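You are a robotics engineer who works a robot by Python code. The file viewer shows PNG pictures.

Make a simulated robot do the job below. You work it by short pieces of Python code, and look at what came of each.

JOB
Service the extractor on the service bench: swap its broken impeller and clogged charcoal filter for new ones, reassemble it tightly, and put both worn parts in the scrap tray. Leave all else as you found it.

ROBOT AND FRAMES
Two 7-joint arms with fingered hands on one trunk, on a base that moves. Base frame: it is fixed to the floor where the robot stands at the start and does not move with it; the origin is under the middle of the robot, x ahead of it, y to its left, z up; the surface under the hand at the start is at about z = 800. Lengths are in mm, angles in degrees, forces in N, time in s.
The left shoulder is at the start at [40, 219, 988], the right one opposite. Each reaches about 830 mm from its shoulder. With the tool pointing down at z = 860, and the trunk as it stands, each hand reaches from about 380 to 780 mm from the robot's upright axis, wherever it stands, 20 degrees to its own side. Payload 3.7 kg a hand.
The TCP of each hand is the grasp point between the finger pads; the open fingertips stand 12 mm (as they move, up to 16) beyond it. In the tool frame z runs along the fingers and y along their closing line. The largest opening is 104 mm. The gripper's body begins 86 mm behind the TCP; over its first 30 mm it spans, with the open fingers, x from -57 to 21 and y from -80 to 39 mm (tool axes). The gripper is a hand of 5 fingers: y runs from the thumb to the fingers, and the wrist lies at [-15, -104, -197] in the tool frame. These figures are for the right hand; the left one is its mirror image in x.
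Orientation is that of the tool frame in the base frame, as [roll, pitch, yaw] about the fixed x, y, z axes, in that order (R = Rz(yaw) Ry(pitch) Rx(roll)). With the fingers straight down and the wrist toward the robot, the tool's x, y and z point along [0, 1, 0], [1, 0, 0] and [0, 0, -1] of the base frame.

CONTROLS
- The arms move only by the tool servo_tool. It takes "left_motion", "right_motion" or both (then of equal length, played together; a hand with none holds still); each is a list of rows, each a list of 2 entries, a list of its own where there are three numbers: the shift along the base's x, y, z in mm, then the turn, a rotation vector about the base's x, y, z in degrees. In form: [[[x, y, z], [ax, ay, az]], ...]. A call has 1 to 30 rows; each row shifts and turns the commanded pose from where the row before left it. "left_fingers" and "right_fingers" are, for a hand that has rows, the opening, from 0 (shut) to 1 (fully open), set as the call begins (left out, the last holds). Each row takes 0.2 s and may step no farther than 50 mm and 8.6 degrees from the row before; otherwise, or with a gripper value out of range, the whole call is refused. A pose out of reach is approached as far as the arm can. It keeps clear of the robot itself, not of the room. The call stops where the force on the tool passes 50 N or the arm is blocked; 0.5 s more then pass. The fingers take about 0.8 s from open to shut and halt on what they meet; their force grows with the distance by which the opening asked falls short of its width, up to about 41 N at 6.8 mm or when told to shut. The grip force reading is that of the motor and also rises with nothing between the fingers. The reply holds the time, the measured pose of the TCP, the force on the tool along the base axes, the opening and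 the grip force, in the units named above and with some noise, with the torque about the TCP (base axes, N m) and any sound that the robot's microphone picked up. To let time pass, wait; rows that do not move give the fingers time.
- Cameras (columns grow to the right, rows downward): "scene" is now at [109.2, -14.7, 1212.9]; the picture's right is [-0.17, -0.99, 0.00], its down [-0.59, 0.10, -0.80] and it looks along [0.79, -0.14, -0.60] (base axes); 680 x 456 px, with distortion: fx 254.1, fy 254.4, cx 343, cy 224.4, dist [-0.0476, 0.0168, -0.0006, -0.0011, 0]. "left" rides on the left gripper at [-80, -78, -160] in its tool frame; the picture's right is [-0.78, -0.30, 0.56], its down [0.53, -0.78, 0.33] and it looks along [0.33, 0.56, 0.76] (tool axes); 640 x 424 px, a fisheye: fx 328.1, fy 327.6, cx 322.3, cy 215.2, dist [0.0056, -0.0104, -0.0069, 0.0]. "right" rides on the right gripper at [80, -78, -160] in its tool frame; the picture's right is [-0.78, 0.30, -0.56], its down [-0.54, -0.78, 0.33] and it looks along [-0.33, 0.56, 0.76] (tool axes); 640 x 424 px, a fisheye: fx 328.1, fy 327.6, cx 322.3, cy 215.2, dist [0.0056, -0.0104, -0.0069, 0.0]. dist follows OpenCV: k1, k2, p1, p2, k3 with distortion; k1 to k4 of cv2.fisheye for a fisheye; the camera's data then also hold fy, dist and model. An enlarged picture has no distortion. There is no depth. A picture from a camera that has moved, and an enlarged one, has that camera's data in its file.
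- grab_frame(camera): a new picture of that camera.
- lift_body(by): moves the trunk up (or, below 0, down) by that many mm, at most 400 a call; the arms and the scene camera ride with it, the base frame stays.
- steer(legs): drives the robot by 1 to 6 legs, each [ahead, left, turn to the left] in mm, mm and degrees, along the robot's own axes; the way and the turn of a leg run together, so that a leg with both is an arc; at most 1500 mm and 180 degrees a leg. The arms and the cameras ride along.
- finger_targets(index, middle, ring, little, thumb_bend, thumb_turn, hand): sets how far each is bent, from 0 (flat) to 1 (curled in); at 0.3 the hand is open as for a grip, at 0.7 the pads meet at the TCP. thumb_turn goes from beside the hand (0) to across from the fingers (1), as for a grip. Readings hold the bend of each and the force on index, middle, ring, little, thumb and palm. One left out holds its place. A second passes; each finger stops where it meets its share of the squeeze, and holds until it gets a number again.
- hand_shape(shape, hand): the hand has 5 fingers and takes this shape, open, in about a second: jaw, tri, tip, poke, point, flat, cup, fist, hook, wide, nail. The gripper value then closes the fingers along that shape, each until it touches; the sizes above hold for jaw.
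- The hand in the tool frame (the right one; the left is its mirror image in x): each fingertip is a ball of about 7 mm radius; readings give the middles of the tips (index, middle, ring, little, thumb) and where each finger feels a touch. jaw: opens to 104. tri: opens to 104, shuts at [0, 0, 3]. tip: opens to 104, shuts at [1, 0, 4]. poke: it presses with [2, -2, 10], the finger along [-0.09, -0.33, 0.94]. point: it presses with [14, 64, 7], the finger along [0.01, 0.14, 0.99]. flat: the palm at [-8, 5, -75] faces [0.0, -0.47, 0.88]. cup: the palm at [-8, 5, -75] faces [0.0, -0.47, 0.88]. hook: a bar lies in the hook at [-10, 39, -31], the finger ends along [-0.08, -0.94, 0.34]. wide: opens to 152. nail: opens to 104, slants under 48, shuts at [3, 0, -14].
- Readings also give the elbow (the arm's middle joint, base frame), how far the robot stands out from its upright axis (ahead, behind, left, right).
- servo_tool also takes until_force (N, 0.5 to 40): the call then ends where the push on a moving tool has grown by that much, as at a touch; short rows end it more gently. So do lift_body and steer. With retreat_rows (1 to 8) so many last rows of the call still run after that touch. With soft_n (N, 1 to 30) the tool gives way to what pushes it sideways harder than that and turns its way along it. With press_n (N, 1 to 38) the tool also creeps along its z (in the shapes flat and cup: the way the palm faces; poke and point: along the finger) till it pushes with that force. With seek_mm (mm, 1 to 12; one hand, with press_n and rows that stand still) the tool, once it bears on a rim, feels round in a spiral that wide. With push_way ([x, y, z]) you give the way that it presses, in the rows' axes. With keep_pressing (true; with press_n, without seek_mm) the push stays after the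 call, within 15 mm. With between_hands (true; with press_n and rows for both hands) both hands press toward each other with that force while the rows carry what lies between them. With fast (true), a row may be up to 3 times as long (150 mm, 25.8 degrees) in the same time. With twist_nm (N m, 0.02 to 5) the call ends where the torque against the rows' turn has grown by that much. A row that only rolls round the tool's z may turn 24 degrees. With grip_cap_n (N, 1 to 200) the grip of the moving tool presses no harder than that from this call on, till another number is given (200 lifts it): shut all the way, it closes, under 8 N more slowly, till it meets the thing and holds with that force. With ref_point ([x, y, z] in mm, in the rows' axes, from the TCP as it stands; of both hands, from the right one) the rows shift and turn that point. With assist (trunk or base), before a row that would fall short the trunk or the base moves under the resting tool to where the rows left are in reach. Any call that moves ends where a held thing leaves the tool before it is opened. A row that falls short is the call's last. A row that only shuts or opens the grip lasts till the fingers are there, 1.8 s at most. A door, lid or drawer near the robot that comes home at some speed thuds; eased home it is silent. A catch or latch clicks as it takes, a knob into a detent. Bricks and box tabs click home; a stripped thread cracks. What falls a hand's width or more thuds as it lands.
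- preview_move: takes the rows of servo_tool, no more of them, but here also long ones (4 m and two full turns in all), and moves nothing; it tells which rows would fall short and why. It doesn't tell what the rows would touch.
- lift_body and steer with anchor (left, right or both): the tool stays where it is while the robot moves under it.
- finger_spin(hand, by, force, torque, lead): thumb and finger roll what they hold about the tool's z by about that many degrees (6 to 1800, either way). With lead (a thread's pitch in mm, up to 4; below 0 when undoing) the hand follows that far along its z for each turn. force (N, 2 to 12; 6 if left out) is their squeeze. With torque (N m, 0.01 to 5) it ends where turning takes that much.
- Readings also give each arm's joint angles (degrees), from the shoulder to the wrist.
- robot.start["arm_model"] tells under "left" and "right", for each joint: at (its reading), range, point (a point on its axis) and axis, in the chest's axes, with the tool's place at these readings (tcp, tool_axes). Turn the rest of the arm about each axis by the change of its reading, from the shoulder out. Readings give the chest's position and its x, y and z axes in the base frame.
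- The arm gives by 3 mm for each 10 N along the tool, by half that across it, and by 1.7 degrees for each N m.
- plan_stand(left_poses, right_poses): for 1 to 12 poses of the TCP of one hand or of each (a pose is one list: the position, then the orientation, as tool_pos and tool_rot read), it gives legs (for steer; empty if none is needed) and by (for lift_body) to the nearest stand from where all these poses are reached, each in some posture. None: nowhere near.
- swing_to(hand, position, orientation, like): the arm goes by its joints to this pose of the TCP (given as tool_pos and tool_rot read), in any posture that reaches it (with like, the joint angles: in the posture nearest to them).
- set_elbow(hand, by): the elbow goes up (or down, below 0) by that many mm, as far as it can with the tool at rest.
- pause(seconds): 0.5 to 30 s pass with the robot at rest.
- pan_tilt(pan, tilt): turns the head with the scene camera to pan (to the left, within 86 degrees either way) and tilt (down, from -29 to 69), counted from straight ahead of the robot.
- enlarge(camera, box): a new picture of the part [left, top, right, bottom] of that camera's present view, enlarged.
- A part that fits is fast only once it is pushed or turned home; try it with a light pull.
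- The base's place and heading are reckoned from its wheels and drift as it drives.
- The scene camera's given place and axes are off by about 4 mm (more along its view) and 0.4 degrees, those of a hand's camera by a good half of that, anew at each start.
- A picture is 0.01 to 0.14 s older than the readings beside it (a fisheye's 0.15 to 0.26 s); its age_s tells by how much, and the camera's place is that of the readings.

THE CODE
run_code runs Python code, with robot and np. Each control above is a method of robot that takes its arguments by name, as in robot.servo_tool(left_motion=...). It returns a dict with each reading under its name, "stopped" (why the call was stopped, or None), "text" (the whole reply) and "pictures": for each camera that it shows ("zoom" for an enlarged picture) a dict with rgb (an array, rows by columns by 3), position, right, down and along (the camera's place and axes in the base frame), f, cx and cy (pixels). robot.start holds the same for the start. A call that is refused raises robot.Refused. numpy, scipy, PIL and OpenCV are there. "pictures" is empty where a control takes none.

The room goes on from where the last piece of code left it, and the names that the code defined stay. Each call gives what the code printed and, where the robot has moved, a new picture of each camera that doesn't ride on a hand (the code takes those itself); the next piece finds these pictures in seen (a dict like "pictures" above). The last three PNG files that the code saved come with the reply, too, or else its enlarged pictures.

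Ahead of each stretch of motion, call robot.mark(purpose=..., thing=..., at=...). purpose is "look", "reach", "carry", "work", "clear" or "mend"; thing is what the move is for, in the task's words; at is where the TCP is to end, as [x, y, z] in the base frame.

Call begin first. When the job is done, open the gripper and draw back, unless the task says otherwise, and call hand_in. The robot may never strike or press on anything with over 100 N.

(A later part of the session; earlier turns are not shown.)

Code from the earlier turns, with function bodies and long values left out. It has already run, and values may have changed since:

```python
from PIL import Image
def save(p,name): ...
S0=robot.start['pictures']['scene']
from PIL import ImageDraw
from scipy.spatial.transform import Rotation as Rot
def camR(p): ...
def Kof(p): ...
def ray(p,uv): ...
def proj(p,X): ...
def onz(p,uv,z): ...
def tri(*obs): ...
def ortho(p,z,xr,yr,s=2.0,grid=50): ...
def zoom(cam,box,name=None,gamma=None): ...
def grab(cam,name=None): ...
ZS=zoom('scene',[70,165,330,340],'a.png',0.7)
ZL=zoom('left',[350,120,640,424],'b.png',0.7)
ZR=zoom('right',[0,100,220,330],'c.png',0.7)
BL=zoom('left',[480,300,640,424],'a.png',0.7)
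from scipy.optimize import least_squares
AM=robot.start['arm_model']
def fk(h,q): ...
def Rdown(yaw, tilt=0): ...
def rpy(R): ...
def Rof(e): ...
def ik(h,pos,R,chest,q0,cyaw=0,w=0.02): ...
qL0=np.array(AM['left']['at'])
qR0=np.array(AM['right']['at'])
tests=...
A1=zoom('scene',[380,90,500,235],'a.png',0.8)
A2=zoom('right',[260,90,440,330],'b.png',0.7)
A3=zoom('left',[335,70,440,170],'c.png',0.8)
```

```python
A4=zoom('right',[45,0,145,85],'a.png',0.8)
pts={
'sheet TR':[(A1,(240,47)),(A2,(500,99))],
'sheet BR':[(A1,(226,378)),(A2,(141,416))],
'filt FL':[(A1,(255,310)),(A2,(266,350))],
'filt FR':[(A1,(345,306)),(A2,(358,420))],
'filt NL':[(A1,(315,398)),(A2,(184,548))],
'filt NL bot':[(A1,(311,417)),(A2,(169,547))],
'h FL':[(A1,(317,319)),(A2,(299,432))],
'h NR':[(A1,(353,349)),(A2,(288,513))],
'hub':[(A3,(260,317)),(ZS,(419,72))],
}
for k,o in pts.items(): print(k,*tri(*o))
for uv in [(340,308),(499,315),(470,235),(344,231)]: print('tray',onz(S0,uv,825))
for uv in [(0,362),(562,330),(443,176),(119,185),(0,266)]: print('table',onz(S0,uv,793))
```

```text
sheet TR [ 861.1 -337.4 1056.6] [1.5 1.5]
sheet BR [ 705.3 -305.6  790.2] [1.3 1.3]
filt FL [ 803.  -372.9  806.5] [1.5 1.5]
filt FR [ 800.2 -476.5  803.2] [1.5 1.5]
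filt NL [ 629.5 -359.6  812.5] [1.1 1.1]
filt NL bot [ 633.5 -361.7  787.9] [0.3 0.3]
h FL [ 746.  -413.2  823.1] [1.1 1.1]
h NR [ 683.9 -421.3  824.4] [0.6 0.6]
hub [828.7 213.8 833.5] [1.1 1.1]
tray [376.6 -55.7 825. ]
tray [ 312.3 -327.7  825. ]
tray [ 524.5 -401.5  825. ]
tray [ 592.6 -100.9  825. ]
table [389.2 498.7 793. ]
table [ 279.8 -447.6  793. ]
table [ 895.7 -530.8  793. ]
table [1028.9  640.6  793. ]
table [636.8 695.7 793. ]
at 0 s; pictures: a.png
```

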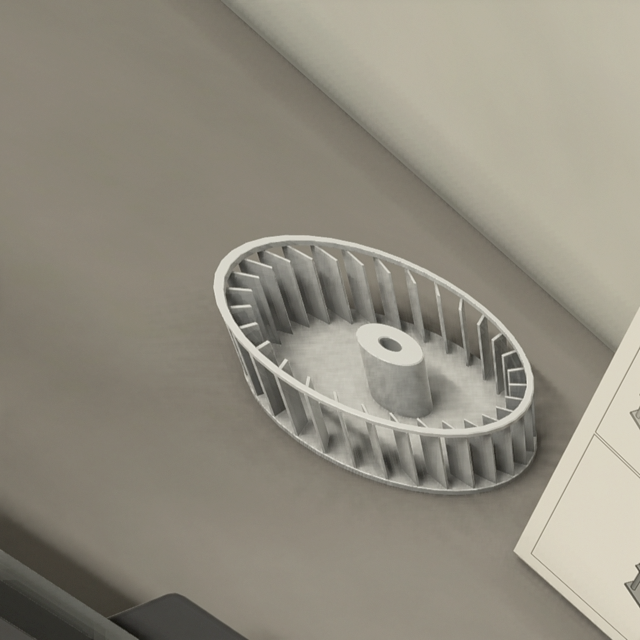

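```python
YAW=-6.5
C=np.array([495.,171.]); ea=np.array([np.cos(np.radians(YAW)),np.sin(np.radians(YAW))]); el=np.array([-ea[1],ea[0]])
def W(a,l,z): return np.r_[C+a*ea+l*el,z]
def ikm(h,pos,R,chest,q0,cyaw=0):
    Rc=Rot.from_euler('z',cyaw,degrees=True).as_matrix()
    p=Rc.T@(np.array(pos,float)-chest); Rt=Rc.T@R; rg=np.array(AM[h]['range'])
    q0=np.clip(q0,rg[:,0]+.5,rg[:,1]-.5)
    def f(q):
        a,b,_=fk(h,q); mg=np.minimum(q-rg[:,0],rg[:,1]-q)
        return np.r_[a-p,Rot.from_matrix(b@Rt.T).as_rotvec()*300,0.003*(q-q0),0.05*np.maximum(0,25-mg)]
    s=least_squares(f,q0,bounds=(rg[:,0],rg[:,1]),max_nfev=40)
    return s.x,np.linalg.norm(s.fun[:6]),np.minimum(s.x-rg[:,0],rg[:,1]-s.x).min()
Rfil=Rot.from_euler('y',-15,degrees=True).as_matrix()@Rdown(-93)
tests=[('left','imp',[828,214,828],Rdown(0)),('left','hi',W(0,0,1030),Rdown(YAW)),('left','lo',W(0,0,850),Rdown(YAW)),('left','knob',W(0,140,897),Rdown(YAW)),('left','park',W(-30,365,870),Rdown(YAW)),('left','park2',W(150,420,810),Rdown(YAW)),
('right','filt',[715,-417,820],Rfil),('right','hi',W(0,0,1030),Rdown(YAW)),('right','lo',W(0,0,860),Rdown(YAW)),('right','lo30',W(0,0,860),Rdown(30)),('right','knob',W(0,-140,897),Rdown(YAW)),('right','tray',[460,-200,830],Rdown(YAW))]
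import time;t0=time.time()
for chest in ([90,30,1080],[100,60,1120],[110,30,1160],[120,0,1200]):
    print(chest)
    for h,n,p,R in tests:
        q,e,m=ikm(h,p,R,np.array(chest,float),qL0 if h=='left' else qR0); print('  ',h,n,q,round(e,1),round(m))
print(time.time()-t0)
```

```text
[90, 30, 1080]
   left imp [ 74.9   9.5 -49.4  31.1  40.  -59.4  16.6] 0.0 29
   left hi [108.4  49.3 -78.  127.4  80.2 -91.7  71.2] 0.0 17
   left lo [ 64.   49.7 -69.3 134.9  43.1 -90.3  70.7] 0.0 9
   left knob [ 44.1  70.9 -34.9 130.1  60.6 -80.1  43.7] 0.0 14
   left park [ 51.8  97.9 -59.1 101.   95.4 -45.3  -3.1] 0.0 43
   left park2 [ 56.3  45.5 -16.9  42.4  57.9 -68.  -31.9] 0.0 40
   right filt [  76.    41.8  -78.    61.2 -139.1   89.4  -62.3] 0.0 25
   right hi [122.8  -8.1 -93.5  88.1 -93.4  90.9 -78.3] 0.0 15
   right lo [  96.5   -9.7  -99.8   94.6 -118.8   92.4  -67.5] 0.0 13
   right lo30 [  99.9    1.2 -103.5  103.3 -121.3   66.   -96.7] 0.0 24
   right knob [ 106.7   14.6 -102.1  122.6 -114.1   90.3  -64. ] 0.0 21
   right tray [  73.7   69.1  -86.8  142.9 -139.8   82.2  -96.1] 0.0 1
[100, 60, 1120]
   left imp [ 72.5   9.2 -59.7  33.8  43.6 -55.5  24.4] 0.0 32
   left hi [ 99.2  43.7 -75.3 131.5  72.3 -95.2  78.6] 0.0 13
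   left lo [ 61.5  44.2 -76.7 133.7  34.3 -90.4  76.3] 0.0 10
   left knob [ 40.2  66.9 -39.6 133.6  50.9 -79.9  49.7] 0.0 10
   left park [ 53.7  97.9 -68.1 107.5  86.4 -38.4   6.2] 0.0 37
   left park2 [ 45.5  44.6 -13.2  52.8  56.1 -65.6 -26. ] 0.0 49
   right filt [  72.3   44.1  -79.3   59.2 -139.1   82.8  -62.1] 0.0 25
   right hi [118.6  -3.3 -95.   99.2 -97.9  90.7 -71.7] 0.0 20
   right lo [  92.    -5.4 -103.5  101.4 -124.3   92.3  -63.3] 0.0 18
   right lo30 [  89.7    7.  -101.9  109.2 -131.7   70.7  -97.2] 0.0 30
   right knob [ 101.6   19.1 -106.4  128.3 -122.2   90.4  -61.1] 0.0 16
   right tray [  61.7   75.7  -84.8  141.6 -148.7   73.7  -98.3] 0.0 2
[110, 30, 1160]
   left imp [ 65.6  11.8 -50.7  36.7  37.  -53.9  20.9] 0.0 35
   left hi [ 95.1  51.8 -79.  137.6  66.9 -90.5  77.9] 0.0 6
   left lo [ 36.6  46.3 -58.2 134.3  23.8 -88.8  62.7] 0.0 10
   left knob [ 30.9  75.1 -40.7 132.5  47.4 -66.5  49.8] 0.0 11
   left park [ 47.4  97.8 -70.4 101.7  93.  -29.8  -3.4] 0.0 42
   left park2 [ 46.   45.1 -15.6  42.3  62.2 -59.5 -35.2] 0.0 40
   right filt [  69.7   42.7  -83.2   62.2 -139.1   82.   -54.7] 0.0 25
   right hi [ 113.1   -9.5  -96.2   96.5 -102.6   91.5  -67.8] 0.0 13
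   right lo [  83.2  -10.7 -103.8   94.6 -131.4   94.   -64.3] 0.0 12
   right lo30 [  84.9    0.8 -105.   103.6 -136.7   70.   -94.2] 0.0 24
   right knob [  97.3   11.2 -110.4  124.4 -126.4   90.4  -55.3] 0.0 20
   right tray [  70.4   67.3 -104.9  140.2 -159.    75.4  -85.7] 0.0 4
[120, 0, 1200]
   left imp [ 59.1  12.  -38.5  36.3  29.7 -51.2  14.3] 0.0 34
   left hi [ 69.3  56.5 -60.1 142.   56.8 -95.3  69.5] 0.1 2
   left lo [ 30.7  53.6 -60.3 132.9  19.4 -78.   63.9] 0.0 11
   left knob [  1.3  72.7 -16.3 129.6  43.6 -60.8  42.1] 0.0 14
   left park [ 50.9  95.9 -80.6  94.4 103.8 -24.1 -17.5] 0.0 50
   left park2 [ 52.3  42.4 -15.5  22.6  66.7 -54.2 -51.7] 0.0 21
   right filt [  67.4   40.1  -87.5   63.2 -139.2   80.7  -47.9] 0.0 25
   right hi [ 106.7  -15.7  -97.6   92.3 -108.    92.6  -65.3] 0.0 7
   right lo [  73.3  -15.6 -103.3   86.1 -139.7   94.9  -67.2] 0.0 7
   right lo30 [  80.4   -5.6 -108.6   96.4 -140.6   68.3  -91.7] 0.0 17
   right knob [  92.2    3.9 -113.7  118.8 -130.1   90.5  -51.4] 0.0 25
   right tray [  95.5   43.9 -143.8  136.7 -164.    73.   -53.9] 3.5 0
6.709367990493774
at 0 s; pictures: none, as the robot has not moved
```

```python
from scipy.spatial.transform import Slerp
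ST=dict(robot.start)
def upd(r):
    ST.update({k:v for k,v in r.items() if k!='pictures'}); return r
def P(h): return np.array(ST[h+'_tool_pos'],float)
def RR(h): return Rof(ST[h+'_tool_rot'])
def yawof(R): return np.degrees(np.arctan2(R[1,1],R[0,1]))
def show(r,hs=('left','right'),tips=False):
    print('t',r.get('t'),'stopped:',r['stopped'])
    known=set(robot.start.keys())
    for h in hs:
        print(' ',h,np.array(r[h+'_tool_pos']),np.array(r[h+'_tool_rot']),'F',np.array(r[h+'_contact_force']),'M',r[h+'_moment'],'open',r[h+'_opening'],'grip',r[h+'_finger_force'],r[h+'_finger forces'],'q',np.round(r[h+'_joint angles']))
        if tips: print('   tips',r[h+'_fingertips'])
    for k in r:
        if k not in known: print('  +',k,r[k])
def mkpath(p0,R0,wps,v=42.,w=7.5,blend=40.,vend=None,ease=True):
    # wps: list of (pos, R or None); corners are rounded, speed eases in and out
    ps=[np.array(p0,float)]+[np.array(x[0],float) for x in wps]
    n=len(ps); seg=[max(np.linalg.norm(ps[i+1]-ps[i]),1e-3) for i in range(n-1)]; cum=np.r_[0,np.cumsum(seg)]
    Rs=[R0]+[x[1] for x in wps]
    idx=[i for i in range(n) if Rs[i] is not None]
    kr=[Rs[i] for i in idx]; ks=[cum[i] for i in idx]
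    if idx[-1]!=n-1: kr.append(kr[-1]); ks.append(cum[-1])
    sl=Slerp(ks,Rot.from_matrix(np.array(kr)))
    s=np.linspace(0,cum[-1],1500); X=np.stack([np.interp(s,cum,[p[k] for p in ps]) for k in range(3)],1)
    for i in range(1,n-1):
        b=wps[i-1][2] if len(wps[i-1])>2 else blend
        b1=min(b,seg[i-1]*.5); b2=min(b,seg[i]*.5)
        if b1+b2<1e-2: continue
        A=ps[i]+(ps[i-1]-ps[i])*b1/seg[i-1]; B=ps[i]+(ps[i+1]-ps[i])*b2/seg[i]
        m=(s>cum[i]-b1)&(s<cum[i]+b2); u=((s[m]-(cum[i]-b1))/(b1+b2))[:,None]
        X[m]=(1-u)**2*A+2*u*(1-u)*ps[i]+u**2*B
    Q=sl(np.clip(s,ks[0],ks[-1]))
    dc=np.maximum(np.linalg.norm(np.diff(X,axis=0),axis=1)/v,np.degrees((Q[1:]*Q[:-1].inv()).magnitude())/w)+1e-9
    c=np.r_[0,np.cumsum(dc)]; T=c[-1]
    if ease:
        N=int(np.ceil(T))
        while True:
            wt=np.array([min(1,(i+1)*0.4,(0.22,0.5,0.8,1)[min(N-1-i,3)]) for i in range(N)])
            if wt.sum()>=T: break
            N+=1
    else: N=max(1,int(np.ceil(T))); wt=np.ones(N)
    cc=np.r_[0,np.cumsum(wt)]/wt.sum()*T
    ss=np.interp(cc,c,s); Xs=np.stack([np.interp(ss,s,X[:,k]) for k in range(3)],1); Qs=sl(np.clip(ss,ks[0],ks[-1]))
    return [[(Xs[i+1]-Xs[i]).tolist(),np.degrees((Qs[i+1]*Qs[i].inv()).as_rotvec()).tolist()] for i in range(N)]
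Z=[[0,0,0],[0,0,0]]
def rows_to(h,*wps,**k): return mkpath(P(h),RR(h),list(wps),**k)
def servo(h,rows,f=None,quiet=False,tips=False,**k):
    r=None
    for i in range(0,len(rows),30):
        a={h+'_motion':rows[i:i+30]}
        if f is not None: a[h+'_fingers']=float(f)
        r=upd(robot.servo_tool(**a,**k))
        if r['stopped']: break
    if not quiet: show(r,(h,),tips)
    return r
def servo2(lr,rr,lf=None,rf=None,tips=False,**k):
    n=max(len(lr),len(rr)); lr=lr+[Z]*(n-len(lr)); rr=rr+[Z]*(n-len(rr))
    for i in range(0,n,30):
        a={'left_motion':lr[i:i+30],'right_motion':rr[i:i+30]}
        if lf is not None: a['left_fingers']=float(lf)
        if rf is not None: a['right_fingers']=float(rf)
        r=upd(robot.servo_tool(**a,**k))
        if r['stopped']: break
    show(r,tips=tips); return r
def mark(p,t,at): robot.mark(purpose=p,thing=t,at=[float(round(x,1)) for x in at])
mark('reach','extractor grille',W(0,0,978))
r=upd(robot.lift_body(by=140,anchor='both')); print(r['text'])
if not r['stopped']:
    r=upd(robot.steer(legs=[[90,55,0]],anchor='both')); print(r['text'])
    r=upd(robot.pan_tilt(pan=8,tilt=54)); show(r)
```

```text
t: 2.7
left_tool_pos: [532.5, 285.9, 1053.7]
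left_tool_rot: [-179.7, 0.0, 89.9]
left_contact_force: [0.2, 0.8, -0.5]
left_moment: [-0.01, -0.03, -0.01]
left_opening: 103.8
left_finger_force: 0.0
left_shape: jaw
left_bend: [0.3, 0.3, 0.3, 0.3, 0.3, 0.97]
left_finger forces: [0.0, 0.1, 0.0, 0.0, 0.1, 0.0]
left_fingertips: [[-6.3, 57.7, 2.5], [11.0, 59.7, 3.7], [28.9, 60.3, -0.7], [43.5, 57.5, -19.3], [-0.7, -59.0, 1.8]]
left_joint angles: [68.1, 46.1, -32.8, 102.5, 55.0, -103.0, 32.5]
left_elbow: [259.0, 437.9, 1057.0]
right_tool_pos: [537.7, -222.6, 1117.6]
right_tool_rot: [-179.9, 0.0, 90.0]
right_contact_force: [0.9, 0.4, 0.5]
right_moment: [0.01, -0.01, 0.01]
right_opening: 103.6
right_finger_force: 0.0
right_shape: jaw
right_bend: [0.3, 0.3, 0.3, 0.3, 0.3, 0.97]
right_finger forces: [0.0, 0.0, 0.0, 0.0, 0.0, 0.0]
right_fingertips: [[5.8, 57.8, 3.3], [-11.3, 58.9, 4.5], [-27.9, 58.8, -0.2], [-43.2, 56.8, -19.8], [-0.3, -58.8, 1.7]]
right_joint angles: [94.5, 44.5, -59.5, 96.9, -111.9, 98.5, -135.4]
right_elbow: [276.0, -426.5, 1154.5]
trunk travel left (down, up): [-365.0, 106.0]
robot x, y, heading: [-2.9, 1.6, 0.1]
stands out: [614.0, 366.0, 520.0, 507.0]
chest position: [2.7, 1.2, 1126.2]
chest axes: [[1.0, 0.0, -0.0022], [0.0, 1.0, -0.0002], [0.0022, 0.0002, 1.0]]
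head pan, tilt: [-9.8, 36.7]
t: 5.8
left_tool_pos: [531.7, 281.2, 1054.7]
left_tool_rot: [-179.6, 0.0, 89.8]
left_contact_force: [0.8, 0.2, 0.0]
left_moment: [-0.03, -0.01, 0.0]
left_opening: 103.8
left_finger_force: 0.1
left_shape: jaw
left_bend: [0.3, 0.3, 0.3, 0.3, 0.3, 0.97]
left_finger forces: [0.0, 0.0, 0.1, 0.0, 0.0, 0.0]
left_fingertips: [[-6.3, 57.7, 2.5], [11.0, 59.7, 3.7], [28.9, 60.3, -0.7], [43.5, 57.5, -19.3], [-0.7, -59.0, 1.8]]
left_joint angles: [65.9, 45.8, -30.6, 123.8, 60.0, -114.8, 49.8]
left_elbow: [343.9, 490.9, 1048.3]
right_tool_pos: [536.0, -224.8, 1116.9]
right_tool_rot: [-179.8, 0.0, 90.0]
right_contact_force: [1.0, 0.0, 0.0]
right_moment: [0.02, 0.01, 0.0]
right_opening: 103.6
right_finger_force: 0.1
right_shape: jaw
right_bend: [0.3, 0.3, 0.3, 0.3, 0.3, 0.97]
right_finger forces: [0.1, 0.0, 0.0, 0.0, 0.0, 0.0]
right_fingertips: [[5.8, 57.8, 3.3], [-11.3, 58.9, 4.5], [-27.9, 58.8, -0.2], [-43.2, 56.8, -19.8], [-0.3, -58.8, 1.7]]
right_joint angles: [92.6, 61.2, -53.4, 114.5, -102.2, 101.5, -133.2]
right_elbow: [295.5, -437.2, 1145.1]
trunk travel left (down, up): [-364.0, 108.0]
robot x, y, heading: [90.6, 52.2, -0.1]
stands out: [525.0, 366.0, 517.0, 566.0]
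chest position: [90.2, 52.5, 1127.0]
chest axes: [[1.0, -0.0009, -0.0019], [0.0009, 1.0, 0.0002], [0.0019, -0.0002, 1.0]]
head pan, tilt: [-9.8, 36.7]
t 7.0 stopped: None
  left [ 531.4  281.2 1055. ] [-179.7    0.    89.8] F [ 0.1 -0.5  0.4] M [0.01, -0.02, -0.01] open 103.8 grip 0.2 [0.1, 0.1, 0.0, 0.0, 0.1, 0.0] q [  66.   46.  -31.  124.   60. -115.   50.]
  right [ 535.7 -224.7 1117.1] [-179.9    0.    90. ] F [ 0.  -0.7 -0.4] M [0.01, 0.02, 0.01] open 103.6 grip 0.1 [0.1, 0.0, 0.0, 0.1, 0.0, 0.1] q [  93.   61.  -53.  114. -102.  102. -133.]
at 7 s; pictures: scene
```

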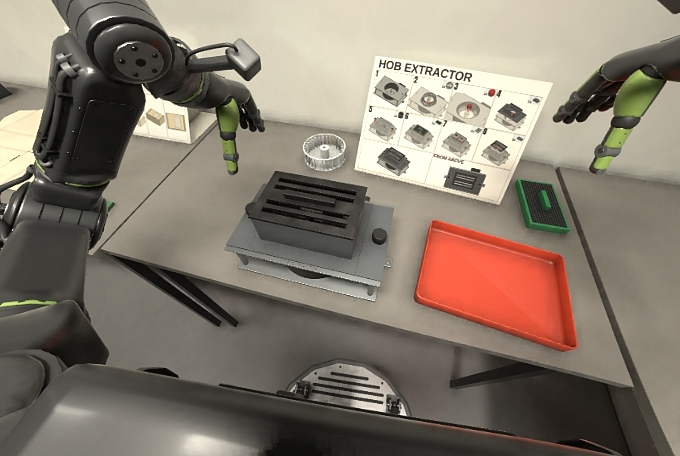

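```python
S1=seen['scene']; print(S1['position'])
ZS1=zoom('scene',[215,160,405,305],'a.png',0.7)
ZL1=zoom('left',[375,135,620,390],'b.png',0.6)
L1=grab('left'); R1=grab('right')
ZR1=zoom('right',[0,100,220,330],'c.png',0.7)
```

```text
[ 183.6   62.7 1327.1]
at 7 s; pictures: a.png, b.png, c.png
```

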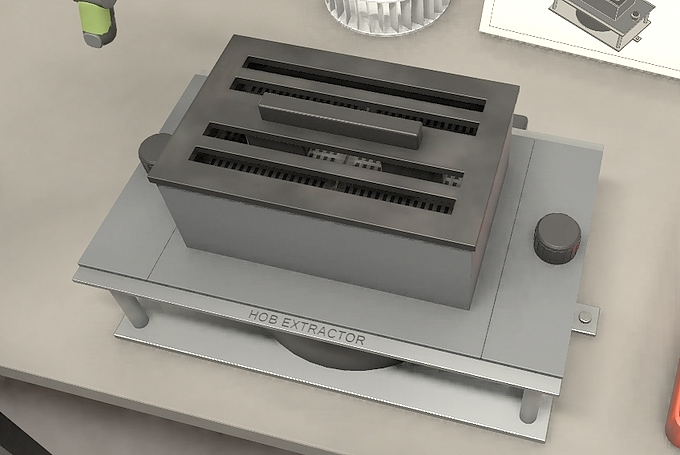

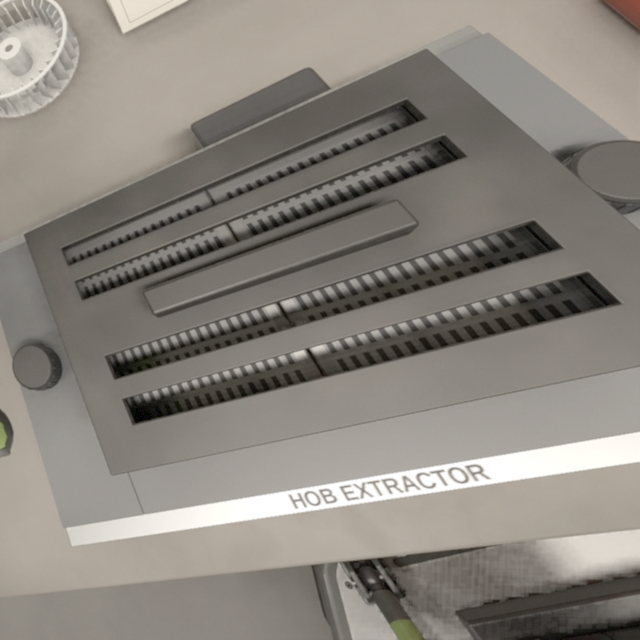

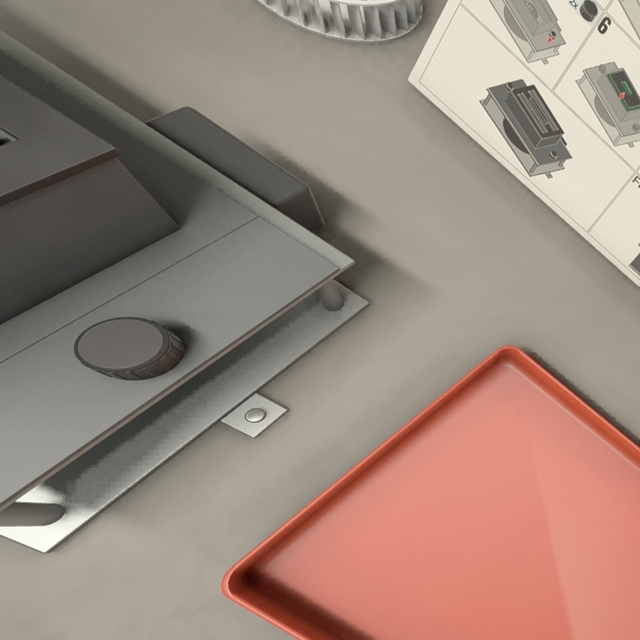

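```python
pts={
'grille NL':[(ZS1,(148,176.5)),(ZL1,(111,474))],
'grille FR':[(ZS1,(519,85.5)),(ZL1,(426,50)),(ZR1,(119,150))],
'grille FL':[(ZS1,(234.5,35)),(ZL1,(26,234))],
'h NL':[(ZS1,(259,104)),(ZL1,(154,315))],
'h NR':[(ZS1,(418,135)),(ZL1,(417,224))],
'h FR':[(ZS1,(421,123)),(ZL1,(398,199))],
'h FL':[(ZS1,(264,93)),(ZL1,(144,291))],
'knobR top':[(ZS1,(558,230)),(ZL1,(622,170)),(ZR1,(119.5,343.5))],
'screw':[(ZS1,(585,317)),(ZR1,(255,415))],
'deck FR':[(ZS1,(603,146)),(ZL1,(471,26)),(ZR1,(354,260))],
'deck NL':[(ZS1,(73,279)),(ZL1,(71,546))],
}
for k,o in pts.items(): print(k,*tri(*o))
print('NR',onz(ZS1,(475,245),963),'knobL',onz(ZL1,(32,366),905))
print('handle base',onz(ZS1,(416.5,149),963),onz(ZS1,(262,120),963))
for z in (963,):
    print([onz(ZL1,uv,z) for uv in [(111,474),(426,50),(26,234)]])
    print([onz(ZS1,uv,z) for uv in [(148,176.5),(519,85.5),(234.5,35)]])
    print(onz(ZR1,(119,150),z))
```

```text
grille NL [442.1 275.2 960.7] [0.5 0.5]
grille FR [546.6  65.3 962.5] [1.8 1.2 2.9]
grille FL [568.2 260.3 959.8] [0. 0.]
h NL [493.6 219.6 976.1] [0.6 0.6]
h NR [483.5 120.3 974.7] [0.5 0.5]
h FR [493.6 119.3 974.9] [0.5 0.5]
h FL [504.8 218.7 974.6] [0.5 0.5]
knobR top [478.9  30.5 903.8] [2.5 0.2 2.6]
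screw [476.3  -1.9 796.8] [2.7 2.7]
deck FR [576.6  -1.  879.5] [3.  1.5 4.3]
deck NL [411.4 341.5 878.6] [0.8 0.8]
NR [419.3  78.4 963. ] knobL [509.  309.9 905. ]
handle base [482.7 121.  963. ] [492.7 219.3 963. ]
[array([442., 275., 963.]), array([545.2,  65.4, 963. ]), array([566.7, 259.6, 963. ])]
[array([440.6, 273.4, 963. ]), array([543.9,  64.3, 963. ]), array([564.8, 258.6, 963. ])]
[549.1  67.  963. ]
at 7 s; pictures: none, as the robot has not moved
```

```python
C=np.array([494.2,169.7]); RY=Rdown(YAW)
mark('reach','extractor grille',W(0,0,977))
r=upd(robot.hand_shape(shape='tri',hand='left')); print(r['left_fingertips'])
rows=rows_to('left',(W(0,15,1035),RY),(W(0,0,1005),RY))
print(robot.preview_move(left_motion=rows)['text'])
r=servo('left',rows,f=0.3,tips=True)
H1=grab('left','a.png')
def box_at(p,X,hw):
    u=proj(p,X); return [max(0,u[0]-hw),max(0,u[1]-hw),min(p['rgb'].shape[1],u[0]+hw),min(p['rgb'].shape[0],u[1]+hw)]
ZH1=zoom('left',box_at(H1,W(0,0,985),95),'b.png',0.6)
```

```text
[[-7.1, 58.4, 2.6], [8.4, 59.0, 4.3], [24.4, -6.9, -53.4], [35.0, -9.2, -57.4], [-0.7, -59.0, 1.8]]
every row is in reach
left fingertips at the last pose, as now bent (base frame): [[550.0, 156.0, 1002.0], [553.0, 173.0, 1001.0], [489.0, 196.0, 1058.0], [488.0, 207.0, 1062.0], [435.0, 177.0, 1003.0]]
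t 10.4 stopped: None
  left [ 493.8  169.4 1004.8] [179.8  -0.1  83.6] F [-0.6  0.1  0. ] M [0.0, 0.01, 0.0] open 30.3 grip 0.1 [0.1, 0.0, 0.0, 0.0, 0.1, 0.0] q [  83.   43.  -65.  133.   63. -102.   74.]
   tips [[-9.0, 22.9, 3.7], [8.5, 22.7, 3.6], [24.3, -7.0, -55.2], [36.5, -8.0, -61.8], [0.5, -23.4, 3.0]]
  + left joints allow a turn about the tool's z of [230.0, -130.0]
at 10 s; pictures: scene, a.png, b.png
```

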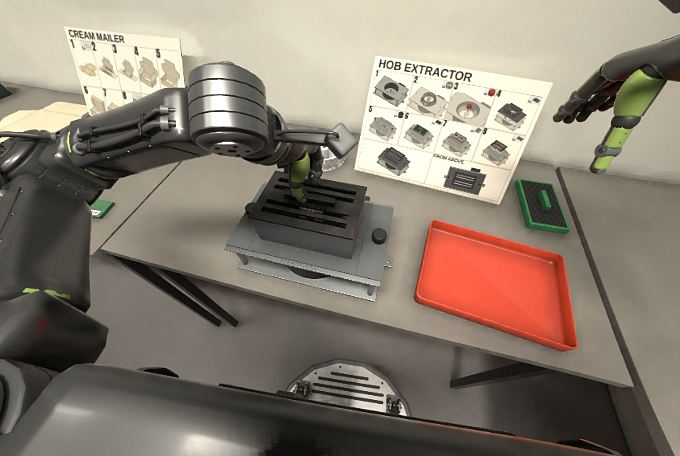

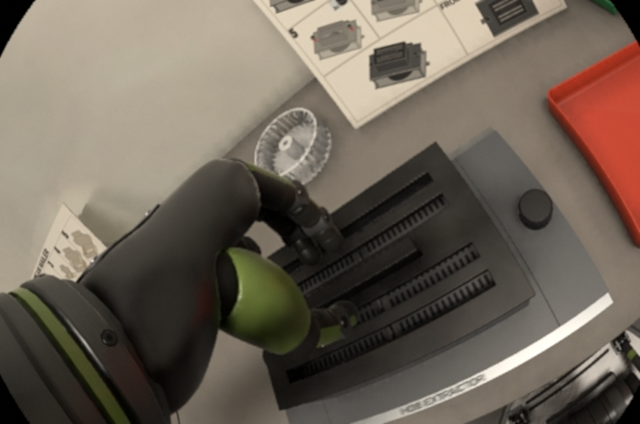

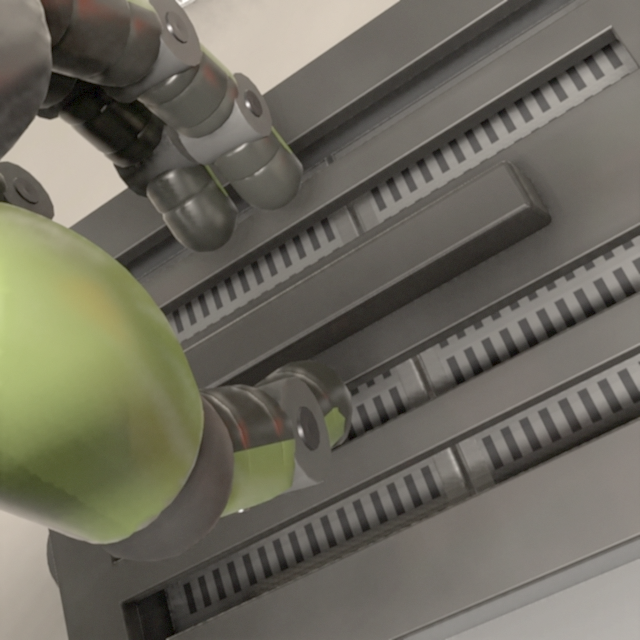

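```python
def tipsW(h): return np.array(ST[h+'_fingertips'])@RR(h).T+P(h)
def rect(a,l,ha,hl,z): return np.array([W(a-ha,l-hl,z),W(a-ha,l+hl,z),W(a+ha,l+hl,z),W(a+ha,l-hl,z),W(a-ha,l-hl,z)])
def circ(c,r,n=60): t=np.linspace(0,2*np.pi,n); return np.array(c,float)+np.stack([r*np.cos(t),r*np.sin(t),0*t],1)
def overlay(p,name,lines=(),balls=(),gamma=0.6,s=1.5):
    im=Image.fromarray((255*(p['rgb']/255.)**gamma).astype(np.uint8)); im=im.resize((int(im.width*s),int(im.height*s)),Image.LANCZOS); d=ImageDraw.Draw(im)
    for Lx in lines:
        uv=(proj(p,Lx)+.5)*s-.5; d.line([tuple(x) for x in uv],fill=(0,255,255),width=1)
    for X,rad in balls:
        uv=(proj(p,X)+.5)*s-.5; rr=rad*p['f']/((X-p['position'])@p['along'])*s; d.ellipse([uv[0]-rr,uv[1]-rr,uv[0]+rr,uv[1]+rr],outline=(255,255,0))
    im.save(name)
def toW(X): d=np.array(X[:2])-C; return np.array([d@ea,d@el,X[2]])
T=tipsW('left')
overlay(ZH1,'a.png',[rect(0,0,6,50,975),rect(0,0,6,50,961)],[(T[i],7) for i in (0,1,4)])
for o in [[(ZH1,(531,206)),(ZS1,(418,135)),(ZL1,(417,224))],[(ZH1,(507,162)),(ZS1,(421,123)),(ZL1,(398,199))],[(ZH1,(551,222)),(ZS1,(416.5,149))]]:
    X,e=tri(*o); print(toW(X),e)
```

```text
[ -5.  -49.5 975.7] [1.6 1.4 0.5]
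[  5.3 -49.4 976. ] [1.7 1.3 0.7]
[ -2.6 -47.9 958.7] [0.7 0.7]
at 10 s; pictures: a.png
```

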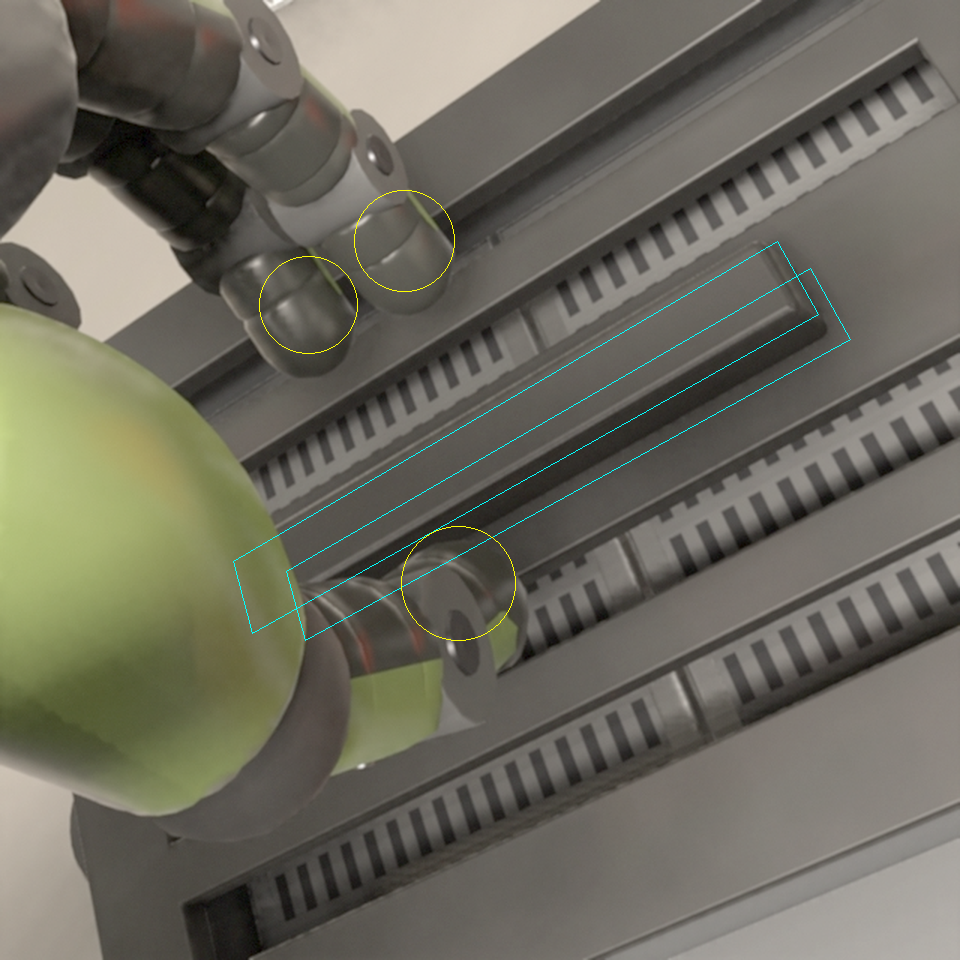

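```python
ZS2=zoom('scene',box_at(seen['scene'],W(0,0,990),40))
overlay(ZS2,'a.png',[rect(0,0,5.5,50,975),rect(0,0,5.5,50,961)],[(T[i],7) for i in (0,1,4)],s=2)
R2=grab('right'); print(proj(R2,T))
```

```text
[[   -46.9    101.8]
 [   -50.4     94.3]
 [-30299.3 -10603.1]
 [-30120.8 -11094.2]
 [   -72.9    128.1]]
at 10 s; pictures: a.png
```

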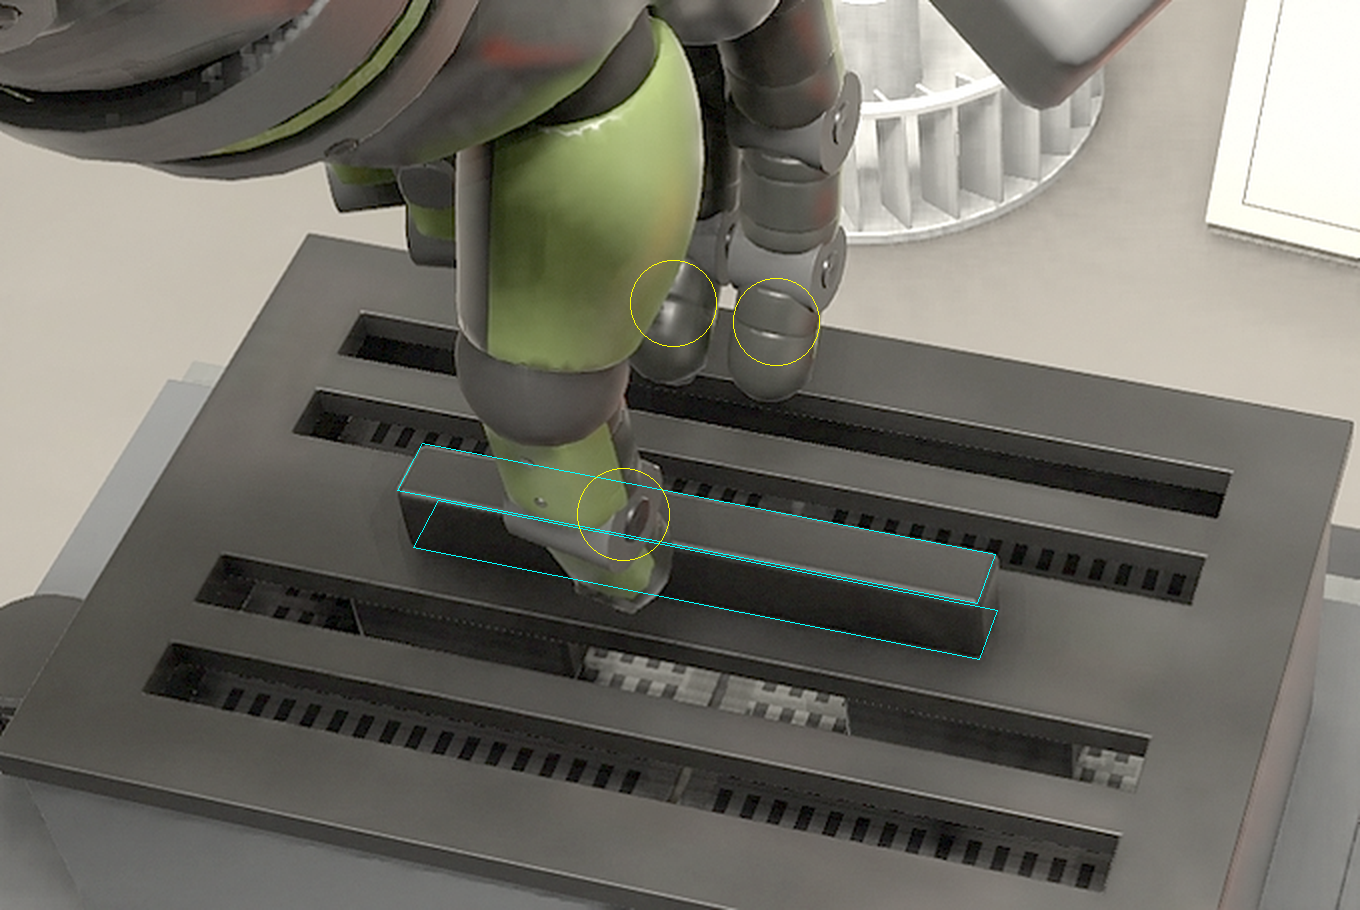

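```python
mark('reach','extractor grille',W(3,0,977))
r=servo('left',rows_to('left',(W(3,0,987),RY),v=15),f=0.25)
r=servo('left',[[[0,0,-2],[0,0,0]]]*7,until_force=2.5,tips=True)
```

```text
t 11.5 stopped: None
  left [496.8 171.7 987.1] [179.8  -0.1  83.6] F [ 0.9  0.3 -0.4] M [0.06, 0.01, 0.01] open 26.3 grip 0.0 [0.1, 0.0, 0.1, 0.1, 0.1, 0.0] q [  81.   43.  -66.  133.   60. -100.   74.]
  + left joints allow a turn about the tool's z of [230.0, -130.0]
t 13.6 stopped: stopped in row 7 (left hand): the force on the tool changed by as much as was asked; the commanded pose now lies on the row's line, as far along as the tool got
  left [496.2 170.9 976.6] [179.8  -0.1  83.6] F [ 0.  -0.9 -0.3] M [-0.03, -0.03, 0.02] open 26.3 grip 0.0 [0.0, 0.4, 0.1, 0.0, 0.3, 0.0] q [ 79.  44. -67. 134.  58. -99.  74.]
   tips [[-8.5, 20.5, 4.5], [9.4, 20.2, 4.2], [24.3, -7.0, -55.2], [36.5, -8.0, -61.8], [1.0, -20.2, 3.3]]
  + left_touch [None, [12.0, 25.8, 8.9], None, None, [-4.0, -26.0, 8.8]]
  + left joints allow a turn about the tool's z of [240.0, -130.0]
  + stopped in row 7 (left hand) the force on the tool changed by as much as was asked; the commanded pose now lies on the row's line, as far along as the tool got
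at 14 s; pictures: scene
```

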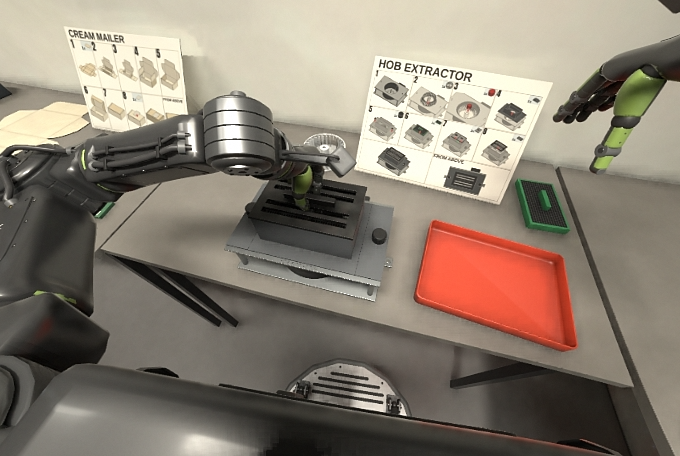

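```python
mark('work','extractor grille',P('left')+[0,0,3])
r=servo('left',[[[0,0,2.5],[0,0,0]],Z,Z,Z],f=0.0,grip_cap_n=22,tips=True)
G_grille=(P('left'),RR('left'))
mark('carry','extractor grille',W(150,320,815))
r=servo('left',[[[0,0,2],[0,0,0]],[[0,0,4],[0,0,0]],[[0,0,6],[0,0,0]],[[0,0,8],[0,0,0]],[[0,0,8],[0,0,0]]],tips=True)
zoom('scene',[215,150,405,295],'a.png',0.7); grab('left','b.png');
```

```text
t 14.8 stopped: None
  left [494.5 170.8 978.5] [179.9  -0.2  83.8] F [-0.7 -0.2  0.5] M [-0.04, -0.12, 0.09] open 11.9 grip 22.2 [11.0, 7.2, 0.1, 0.1, 20.2, 0.0] q [ 80.  44. -67. 134.  58. -99.  74.]
   tips [[-9.1, 13.3, 4.9], [10.4, 9.5, 1.4], [24.9, -7.1, -58.1], [36.4, -7.4, -65.2], [-0.7, -12.5, 1.8]]
  + left_mean force [0.6, 0.25, 0.7]
  + left_touch [[-13.1, 12.9, 11.6], [9.5, 5.2, 2.1], None, None, [-0.9, -8.0, 3.1]]
  + right_mean force [0.14, 0.0, 0.08]
  + left joints allow a turn about the tool's z of [240.0, -100.0]
t 16.3 stopped: None
  left [ 496.   169.7 1005.6] [179.8  -0.1  83.6] F [-1.4  0.2 -3.2] M [0.01, 0.01, -0.02] open 5.4 grip 22.5 [7.3, 11.1, 0.0, 0.1, 17.6, 0.0] q [  83.   42.  -64.  132.   63. -102.   74.]
   tips [[-9.7, 7.6, 3.3], [4.6, 8.6, 3.6], [26.9, -4.4, -66.2], [35.5, -6.2, -69.9], [0.5, -6.4, 0.4]]
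  + left_touch [[-9.0, 5.6, 3.3], [3.4, 6.2, 4.9], None, None, [0.1, -5.7, 0.1]]
  + left joints allow a turn about the tool's z of [230.0, -130.0]
at 16 s; pictures: scene, a.png, b.png
```

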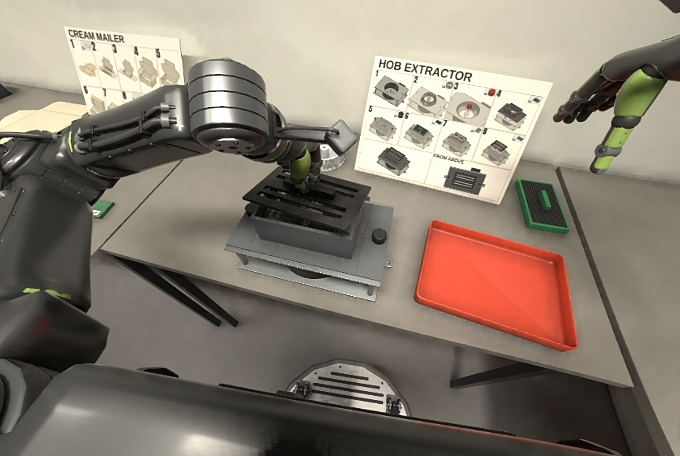

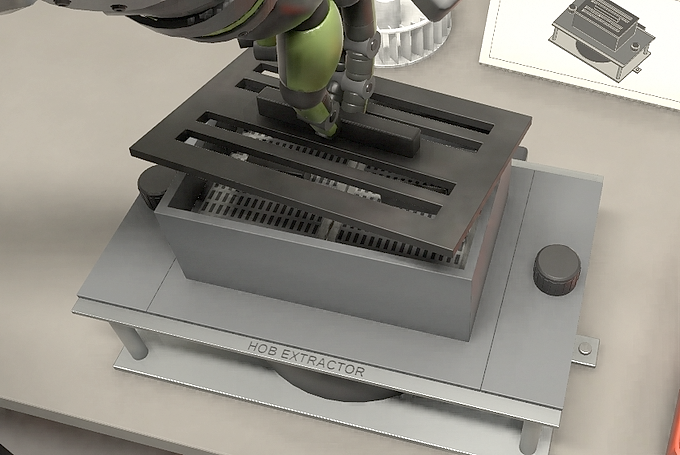

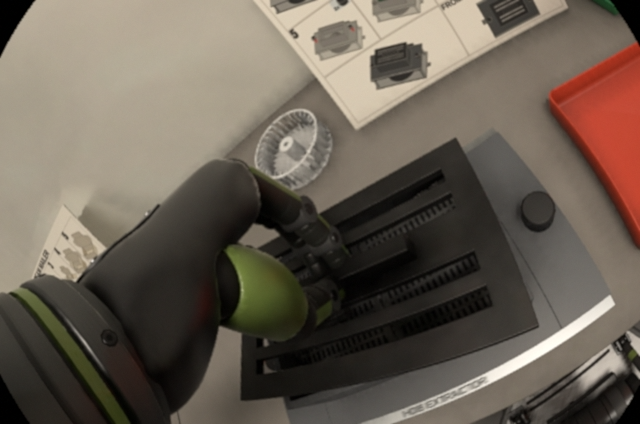

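```python
mark('carry','extractor grille',W(182,255,818))
rows=rows_to('left',(W(25,40,1030),RY),(W(182,255,1010),RY,70),(W(182,255,850),RY))
print(robot.preview_move(left_motion=rows)['text'])
r=servo('left',rows)
if not r['stopped']:
    r=servo('left',[[[0,0,-4],[0,0,0]]]*11,until_force=5,tips=True)
grab('left','a.png'); zoom('scene',[215,150,405,295],'b.png',0.7);
```

```text
every row is in reach
left fingertips at the last pose, as now bent (base frame): [[711.0, 394.0, 848.0], [714.0, 407.0, 848.0], [703.0, 430.0, 917.0], [703.0, 440.0, 921.0], [697.0, 404.0, 850.0]]
t 20.3 stopped: None
  left [705.1 405.1 850.8] [-179.8    0.3   83.6] F [ 0.  -0.2 -3.2] M [-0.01, -0.01, 0.02] open 5.7 grip 22.0 [5.2, 12.3, 0.0, 0.0, 17.3, 0.0] q [ 64.  53. -63.  76.  64. -56.  16.]
  + left_touch [[-8.8, 5.0, 3.0], [7.2, 5.6, 2.1], None, None, [0.1, -7.5, 2.2]]
  + left joints allow a turn about the tool's z of [60.0, -120.0]
t 22.5 stopped: stopped in row 9 (left hand): the force on the tool changed by as much as was asked; the commanded pose now lies on the row's line, as far along as the tool got
  left [705.2 403.4 825.5] [-179.9    0.3   83.6] F [ 0.1 -0.3 -1. ] M [-0.01, -0.03, 0.01] open 6.8 grip 21.7 [8.5, 10.1, 0.0, 0.0, 18.0, 0.0] q [ 62.  52. -63.  75.  63. -53.  16.]
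   tips [[-7.9, 6.9, 3.5], [11.4, 6.4, 1.1], [26.9, -4.4, -66.2], [35.5, -6.2, -69.9], [1.0, -8.5, 2.0]]
  + left_touch [[-9.0, 6.2, 3.9], [11.1, 3.0, 2.6], None, None, [1.7, -7.4, 1.6]]
  + left joints allow a turn about the tool's z of [60.0, -110.0]
  + stopped in row 9 (left hand) the force on the tool changed by as much as was asked; the commanded pose now lies on the row's line, as far along as the tool got
at 23 s; pictures: scene, a.png, b.png
```

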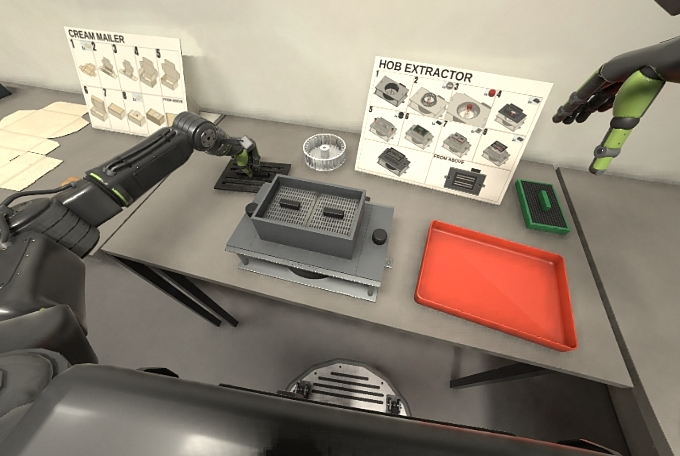

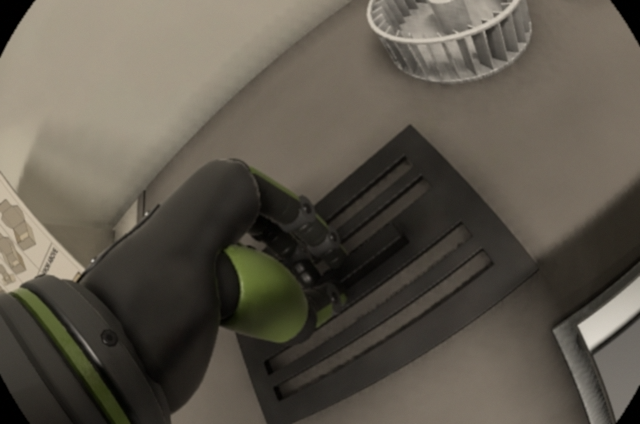

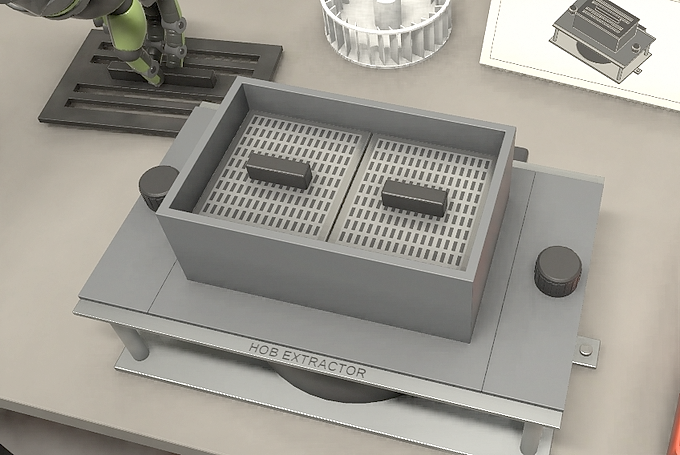

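```python
ZS3=zoom('scene',[240,165,375,265],'a.png',0.8)
CAL={c:np.zeros(6) for c in ('scene','left','right')}
def fix(p,c,x=None):
    x=CAL[c] if x is None else x
    q=dict(p); R=camR(p).T; u,_,vt=np.linalg.svd(R); R=u@vt
    q['position']=np.array(p['position'],float)+R@x[:3]; R2=R@Rot.from_rotvec(np.radians(x[3:])).as_matrix()
    q['right'],q['down'],q['along']=R2.T; return q
OBS=[] # (cam, picture, uv, point name or known xyz, stand)
def add(name,*obs,stand=1):
    for c,p,uv in obs: OBS.append((c,p,np.array(uv,float),name,stand))
add('gNL',('scene',ZS1,(148,176.5)),('left',ZL1,(111,474)))
add('gFR',('scene',ZS1,(519,85.5)),('left',ZL1,(426,50)),('right',ZR1,(119,150)))
add('gFL',('scene',ZS1,(234.5,35)),('left',ZL1,(26,234)))
add('gNR',('scene',ZS1,(475,245)),('left',H1,(535,292)))
add('hNR',('scene',ZS1,(418,135)),('left',ZL1,(417,224)),('left',ZH1,(531,206)))
add('hFR',('scene',ZS1,(421,123)),('left',ZL1,(398,199)),('left',ZH1,(507,162)))
add('kR',('scene',ZS1,(558,230)),('left',ZL1,(622,170)),('right',ZR1,(119.5,343.5)))
add('screw',('scene',ZS1,(585,317)),('right',ZR1,(255,415)))
add('dFR',('scene',ZS1,(603,146)),('left',ZL1,(471,26)),('right',ZR1,(354,260)))
add('dNL',('scene',ZS1,(73,279)),('left',ZL1,(71,546)))
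add('hub',('left',ZL1,(10,48)))
add('gNL',('scene',ZS,(120,209)),('left',ZL,(218,267)),stand=0)
add('gNR',('scene',ZS,(464,197)),('left',ZL,(577,194)),stand=0)
add('gFR',('scene',ZS,(505,89)),('left',ZL,(390,38)),('right',ZR,(121,153)),stand=0)
add('gFL',('scene',ZS,(236,96)),('left',ZL,(171,138)),stand=0)
add('kR',('scene',ZS,(562.5,200)),('left',ZL,(502,104)),('right',ZR,(122,346)),stand=0)
add('dFR',('scene',ZS,(603,146)),('left',ZL,(412,26)),('right',ZR,(356,263)),stand=0)
add('dNL',('scene',ZS,(46,357)),('left',ZL,(196,308)),stand=0)
add('screw',('scene',ZS,(618,293)),('right',ZR,(257,417)),stand=0)
add('hub',('scene',ZS,(419,72)),('left',A3,(260,317)),('right',A4,(390,344)),stand=0)
add('sTR',('scene',A1,(240,47)),('right',A2,(500,99)),stand=0)
add('sBR',('scene',A1,(226,378)),('right',A2,(141,416)),stand=0)
add('fFL',('scene',A1,(255,310)),('right',A2,(266,350)),stand=0)
add('fhFL',('scene',A1,(317,319)),('right',A2,(299,432)),stand=0)
add('fhNR',('scene',A1,(353,349)),('right',A2,(288,513)),stand=0)
add(T[0],('scene',ZS2,(769/2,360/2)),('left',ZH1,(408/1.5,269/1.5)))
add(T[1],('scene',ZS2,(670/2,344/2)),('left',ZH1,(306/1.5,332/1.5)))
PT={}
def bundle(extra=None,verbose=True):
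    names=sorted({o[3] for o in OBS if isinstance(o[3],str)})
    for n in names:
        if n not in PT: PT[n]=tri(*[(o[1],o[2]) for o in OBS if isinstance(o[3],str) and o[3]==n])[0]
    def un(x): return {c:x[6*i:6*i+6] for i,c in enumerate(CAL)},x[18:21],{n:x[21+3*i:24+3*i] for i,n in enumerate(names)}
    def f(x):
        cal,d,pt=un(x); res=[]; cache={}
        for c,p,uv,n,st in OBS:
            X=pt[n] if isinstance(n,str) else n
            if st==0: X=Rot.from_euler('z',d[2],degrees=True).apply(X)+[d[0],d[1],0]
            if id(p) not in cache: cache[id(p)]=fix(p,c,cal[c])
            q=cache[id(p)]; dist=np.linalg.norm(X-q['position'])
            sig=np.hypot(1.0,q['f']*np.hypot(0.5 if isinstance(n,str) else 0.8,dist*0.001)/dist)
            res+=list((proj(q,X)-uv)/sig)
        for c in cal: res+=list(cal[c]/(np.array([3,3,4,.3,.3,.3])*(1 if c=='scene' else .6)))
        res+=list(d/[3,3,.3])
        if extra: res+=list(extra(pt))
        return np.array(res)
    x0=np.r_[np.concatenate(list(CAL.values())),0,0,0,np.concatenate([PT[n] for n in names])]
    s=least_squares(f,x0,loss='soft_l1',max_nfev=15); cal,d,pt=un(s.x)
    for c in cal: CAL[c]=cal[c].copy()
    PT.update({n:pt[n].copy() for n in names})
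    if verbose:
        for c in CAL: print(c,np.round(CAL[c],2).tolist())
        print('drift',d,'rms',np.sqrt(np.mean(s.fun**2)))
        for n in names: print(n,PT[n])
    return d
def ex(pt):
    g=[pt[k] for k in ('gNL','gNR','gFR','gFL')]; m=np.mean(g,0)
    return [(x[2]-966.5)/1.5 for x in g]+[((m[:2]-[496.2,170.9])@ea)/1.0]
DR=bundle(ex)
```

```text
scene [1.51, -4.19, 3.04, 0.26, -0.08, -0.18]
left [-0.43, -3.2, 0.38, 0.08, 0.03, -0.09]
right [0.06, 0.13, 0.01, -0.11, 0.05, 0.12]
drift [ 0.4  1.2 -0. ] rms 0.6671025371339648
dFR [578.2  -1.1 884.8]
dNL [415.1 338.  884.4]
fFL [ 789.4 -365.3  823.8]
fhFL [ 734.4 -404.3  839.7]
fhNR [ 674.8 -413.1  840.3]
gFL [568.5 257.5 967.5]
gFR [548.2  64.5 966.5]
gNL [445.5 272.4 966.7]
gNR [424.3  77.5 967.1]
hFR [496.2 118.9 980.9]
hNR [486.1 120.2 980.1]
hub [824.9 210.  842. ]
kR [480.8  29.8 909.6]
sBR [ 696.7 -301.3  805.9]
sTR [ 839.8 -328.2 1067.7]
screw [478.   -2.5 806.3]
at 23 s; pictures: a.png
```

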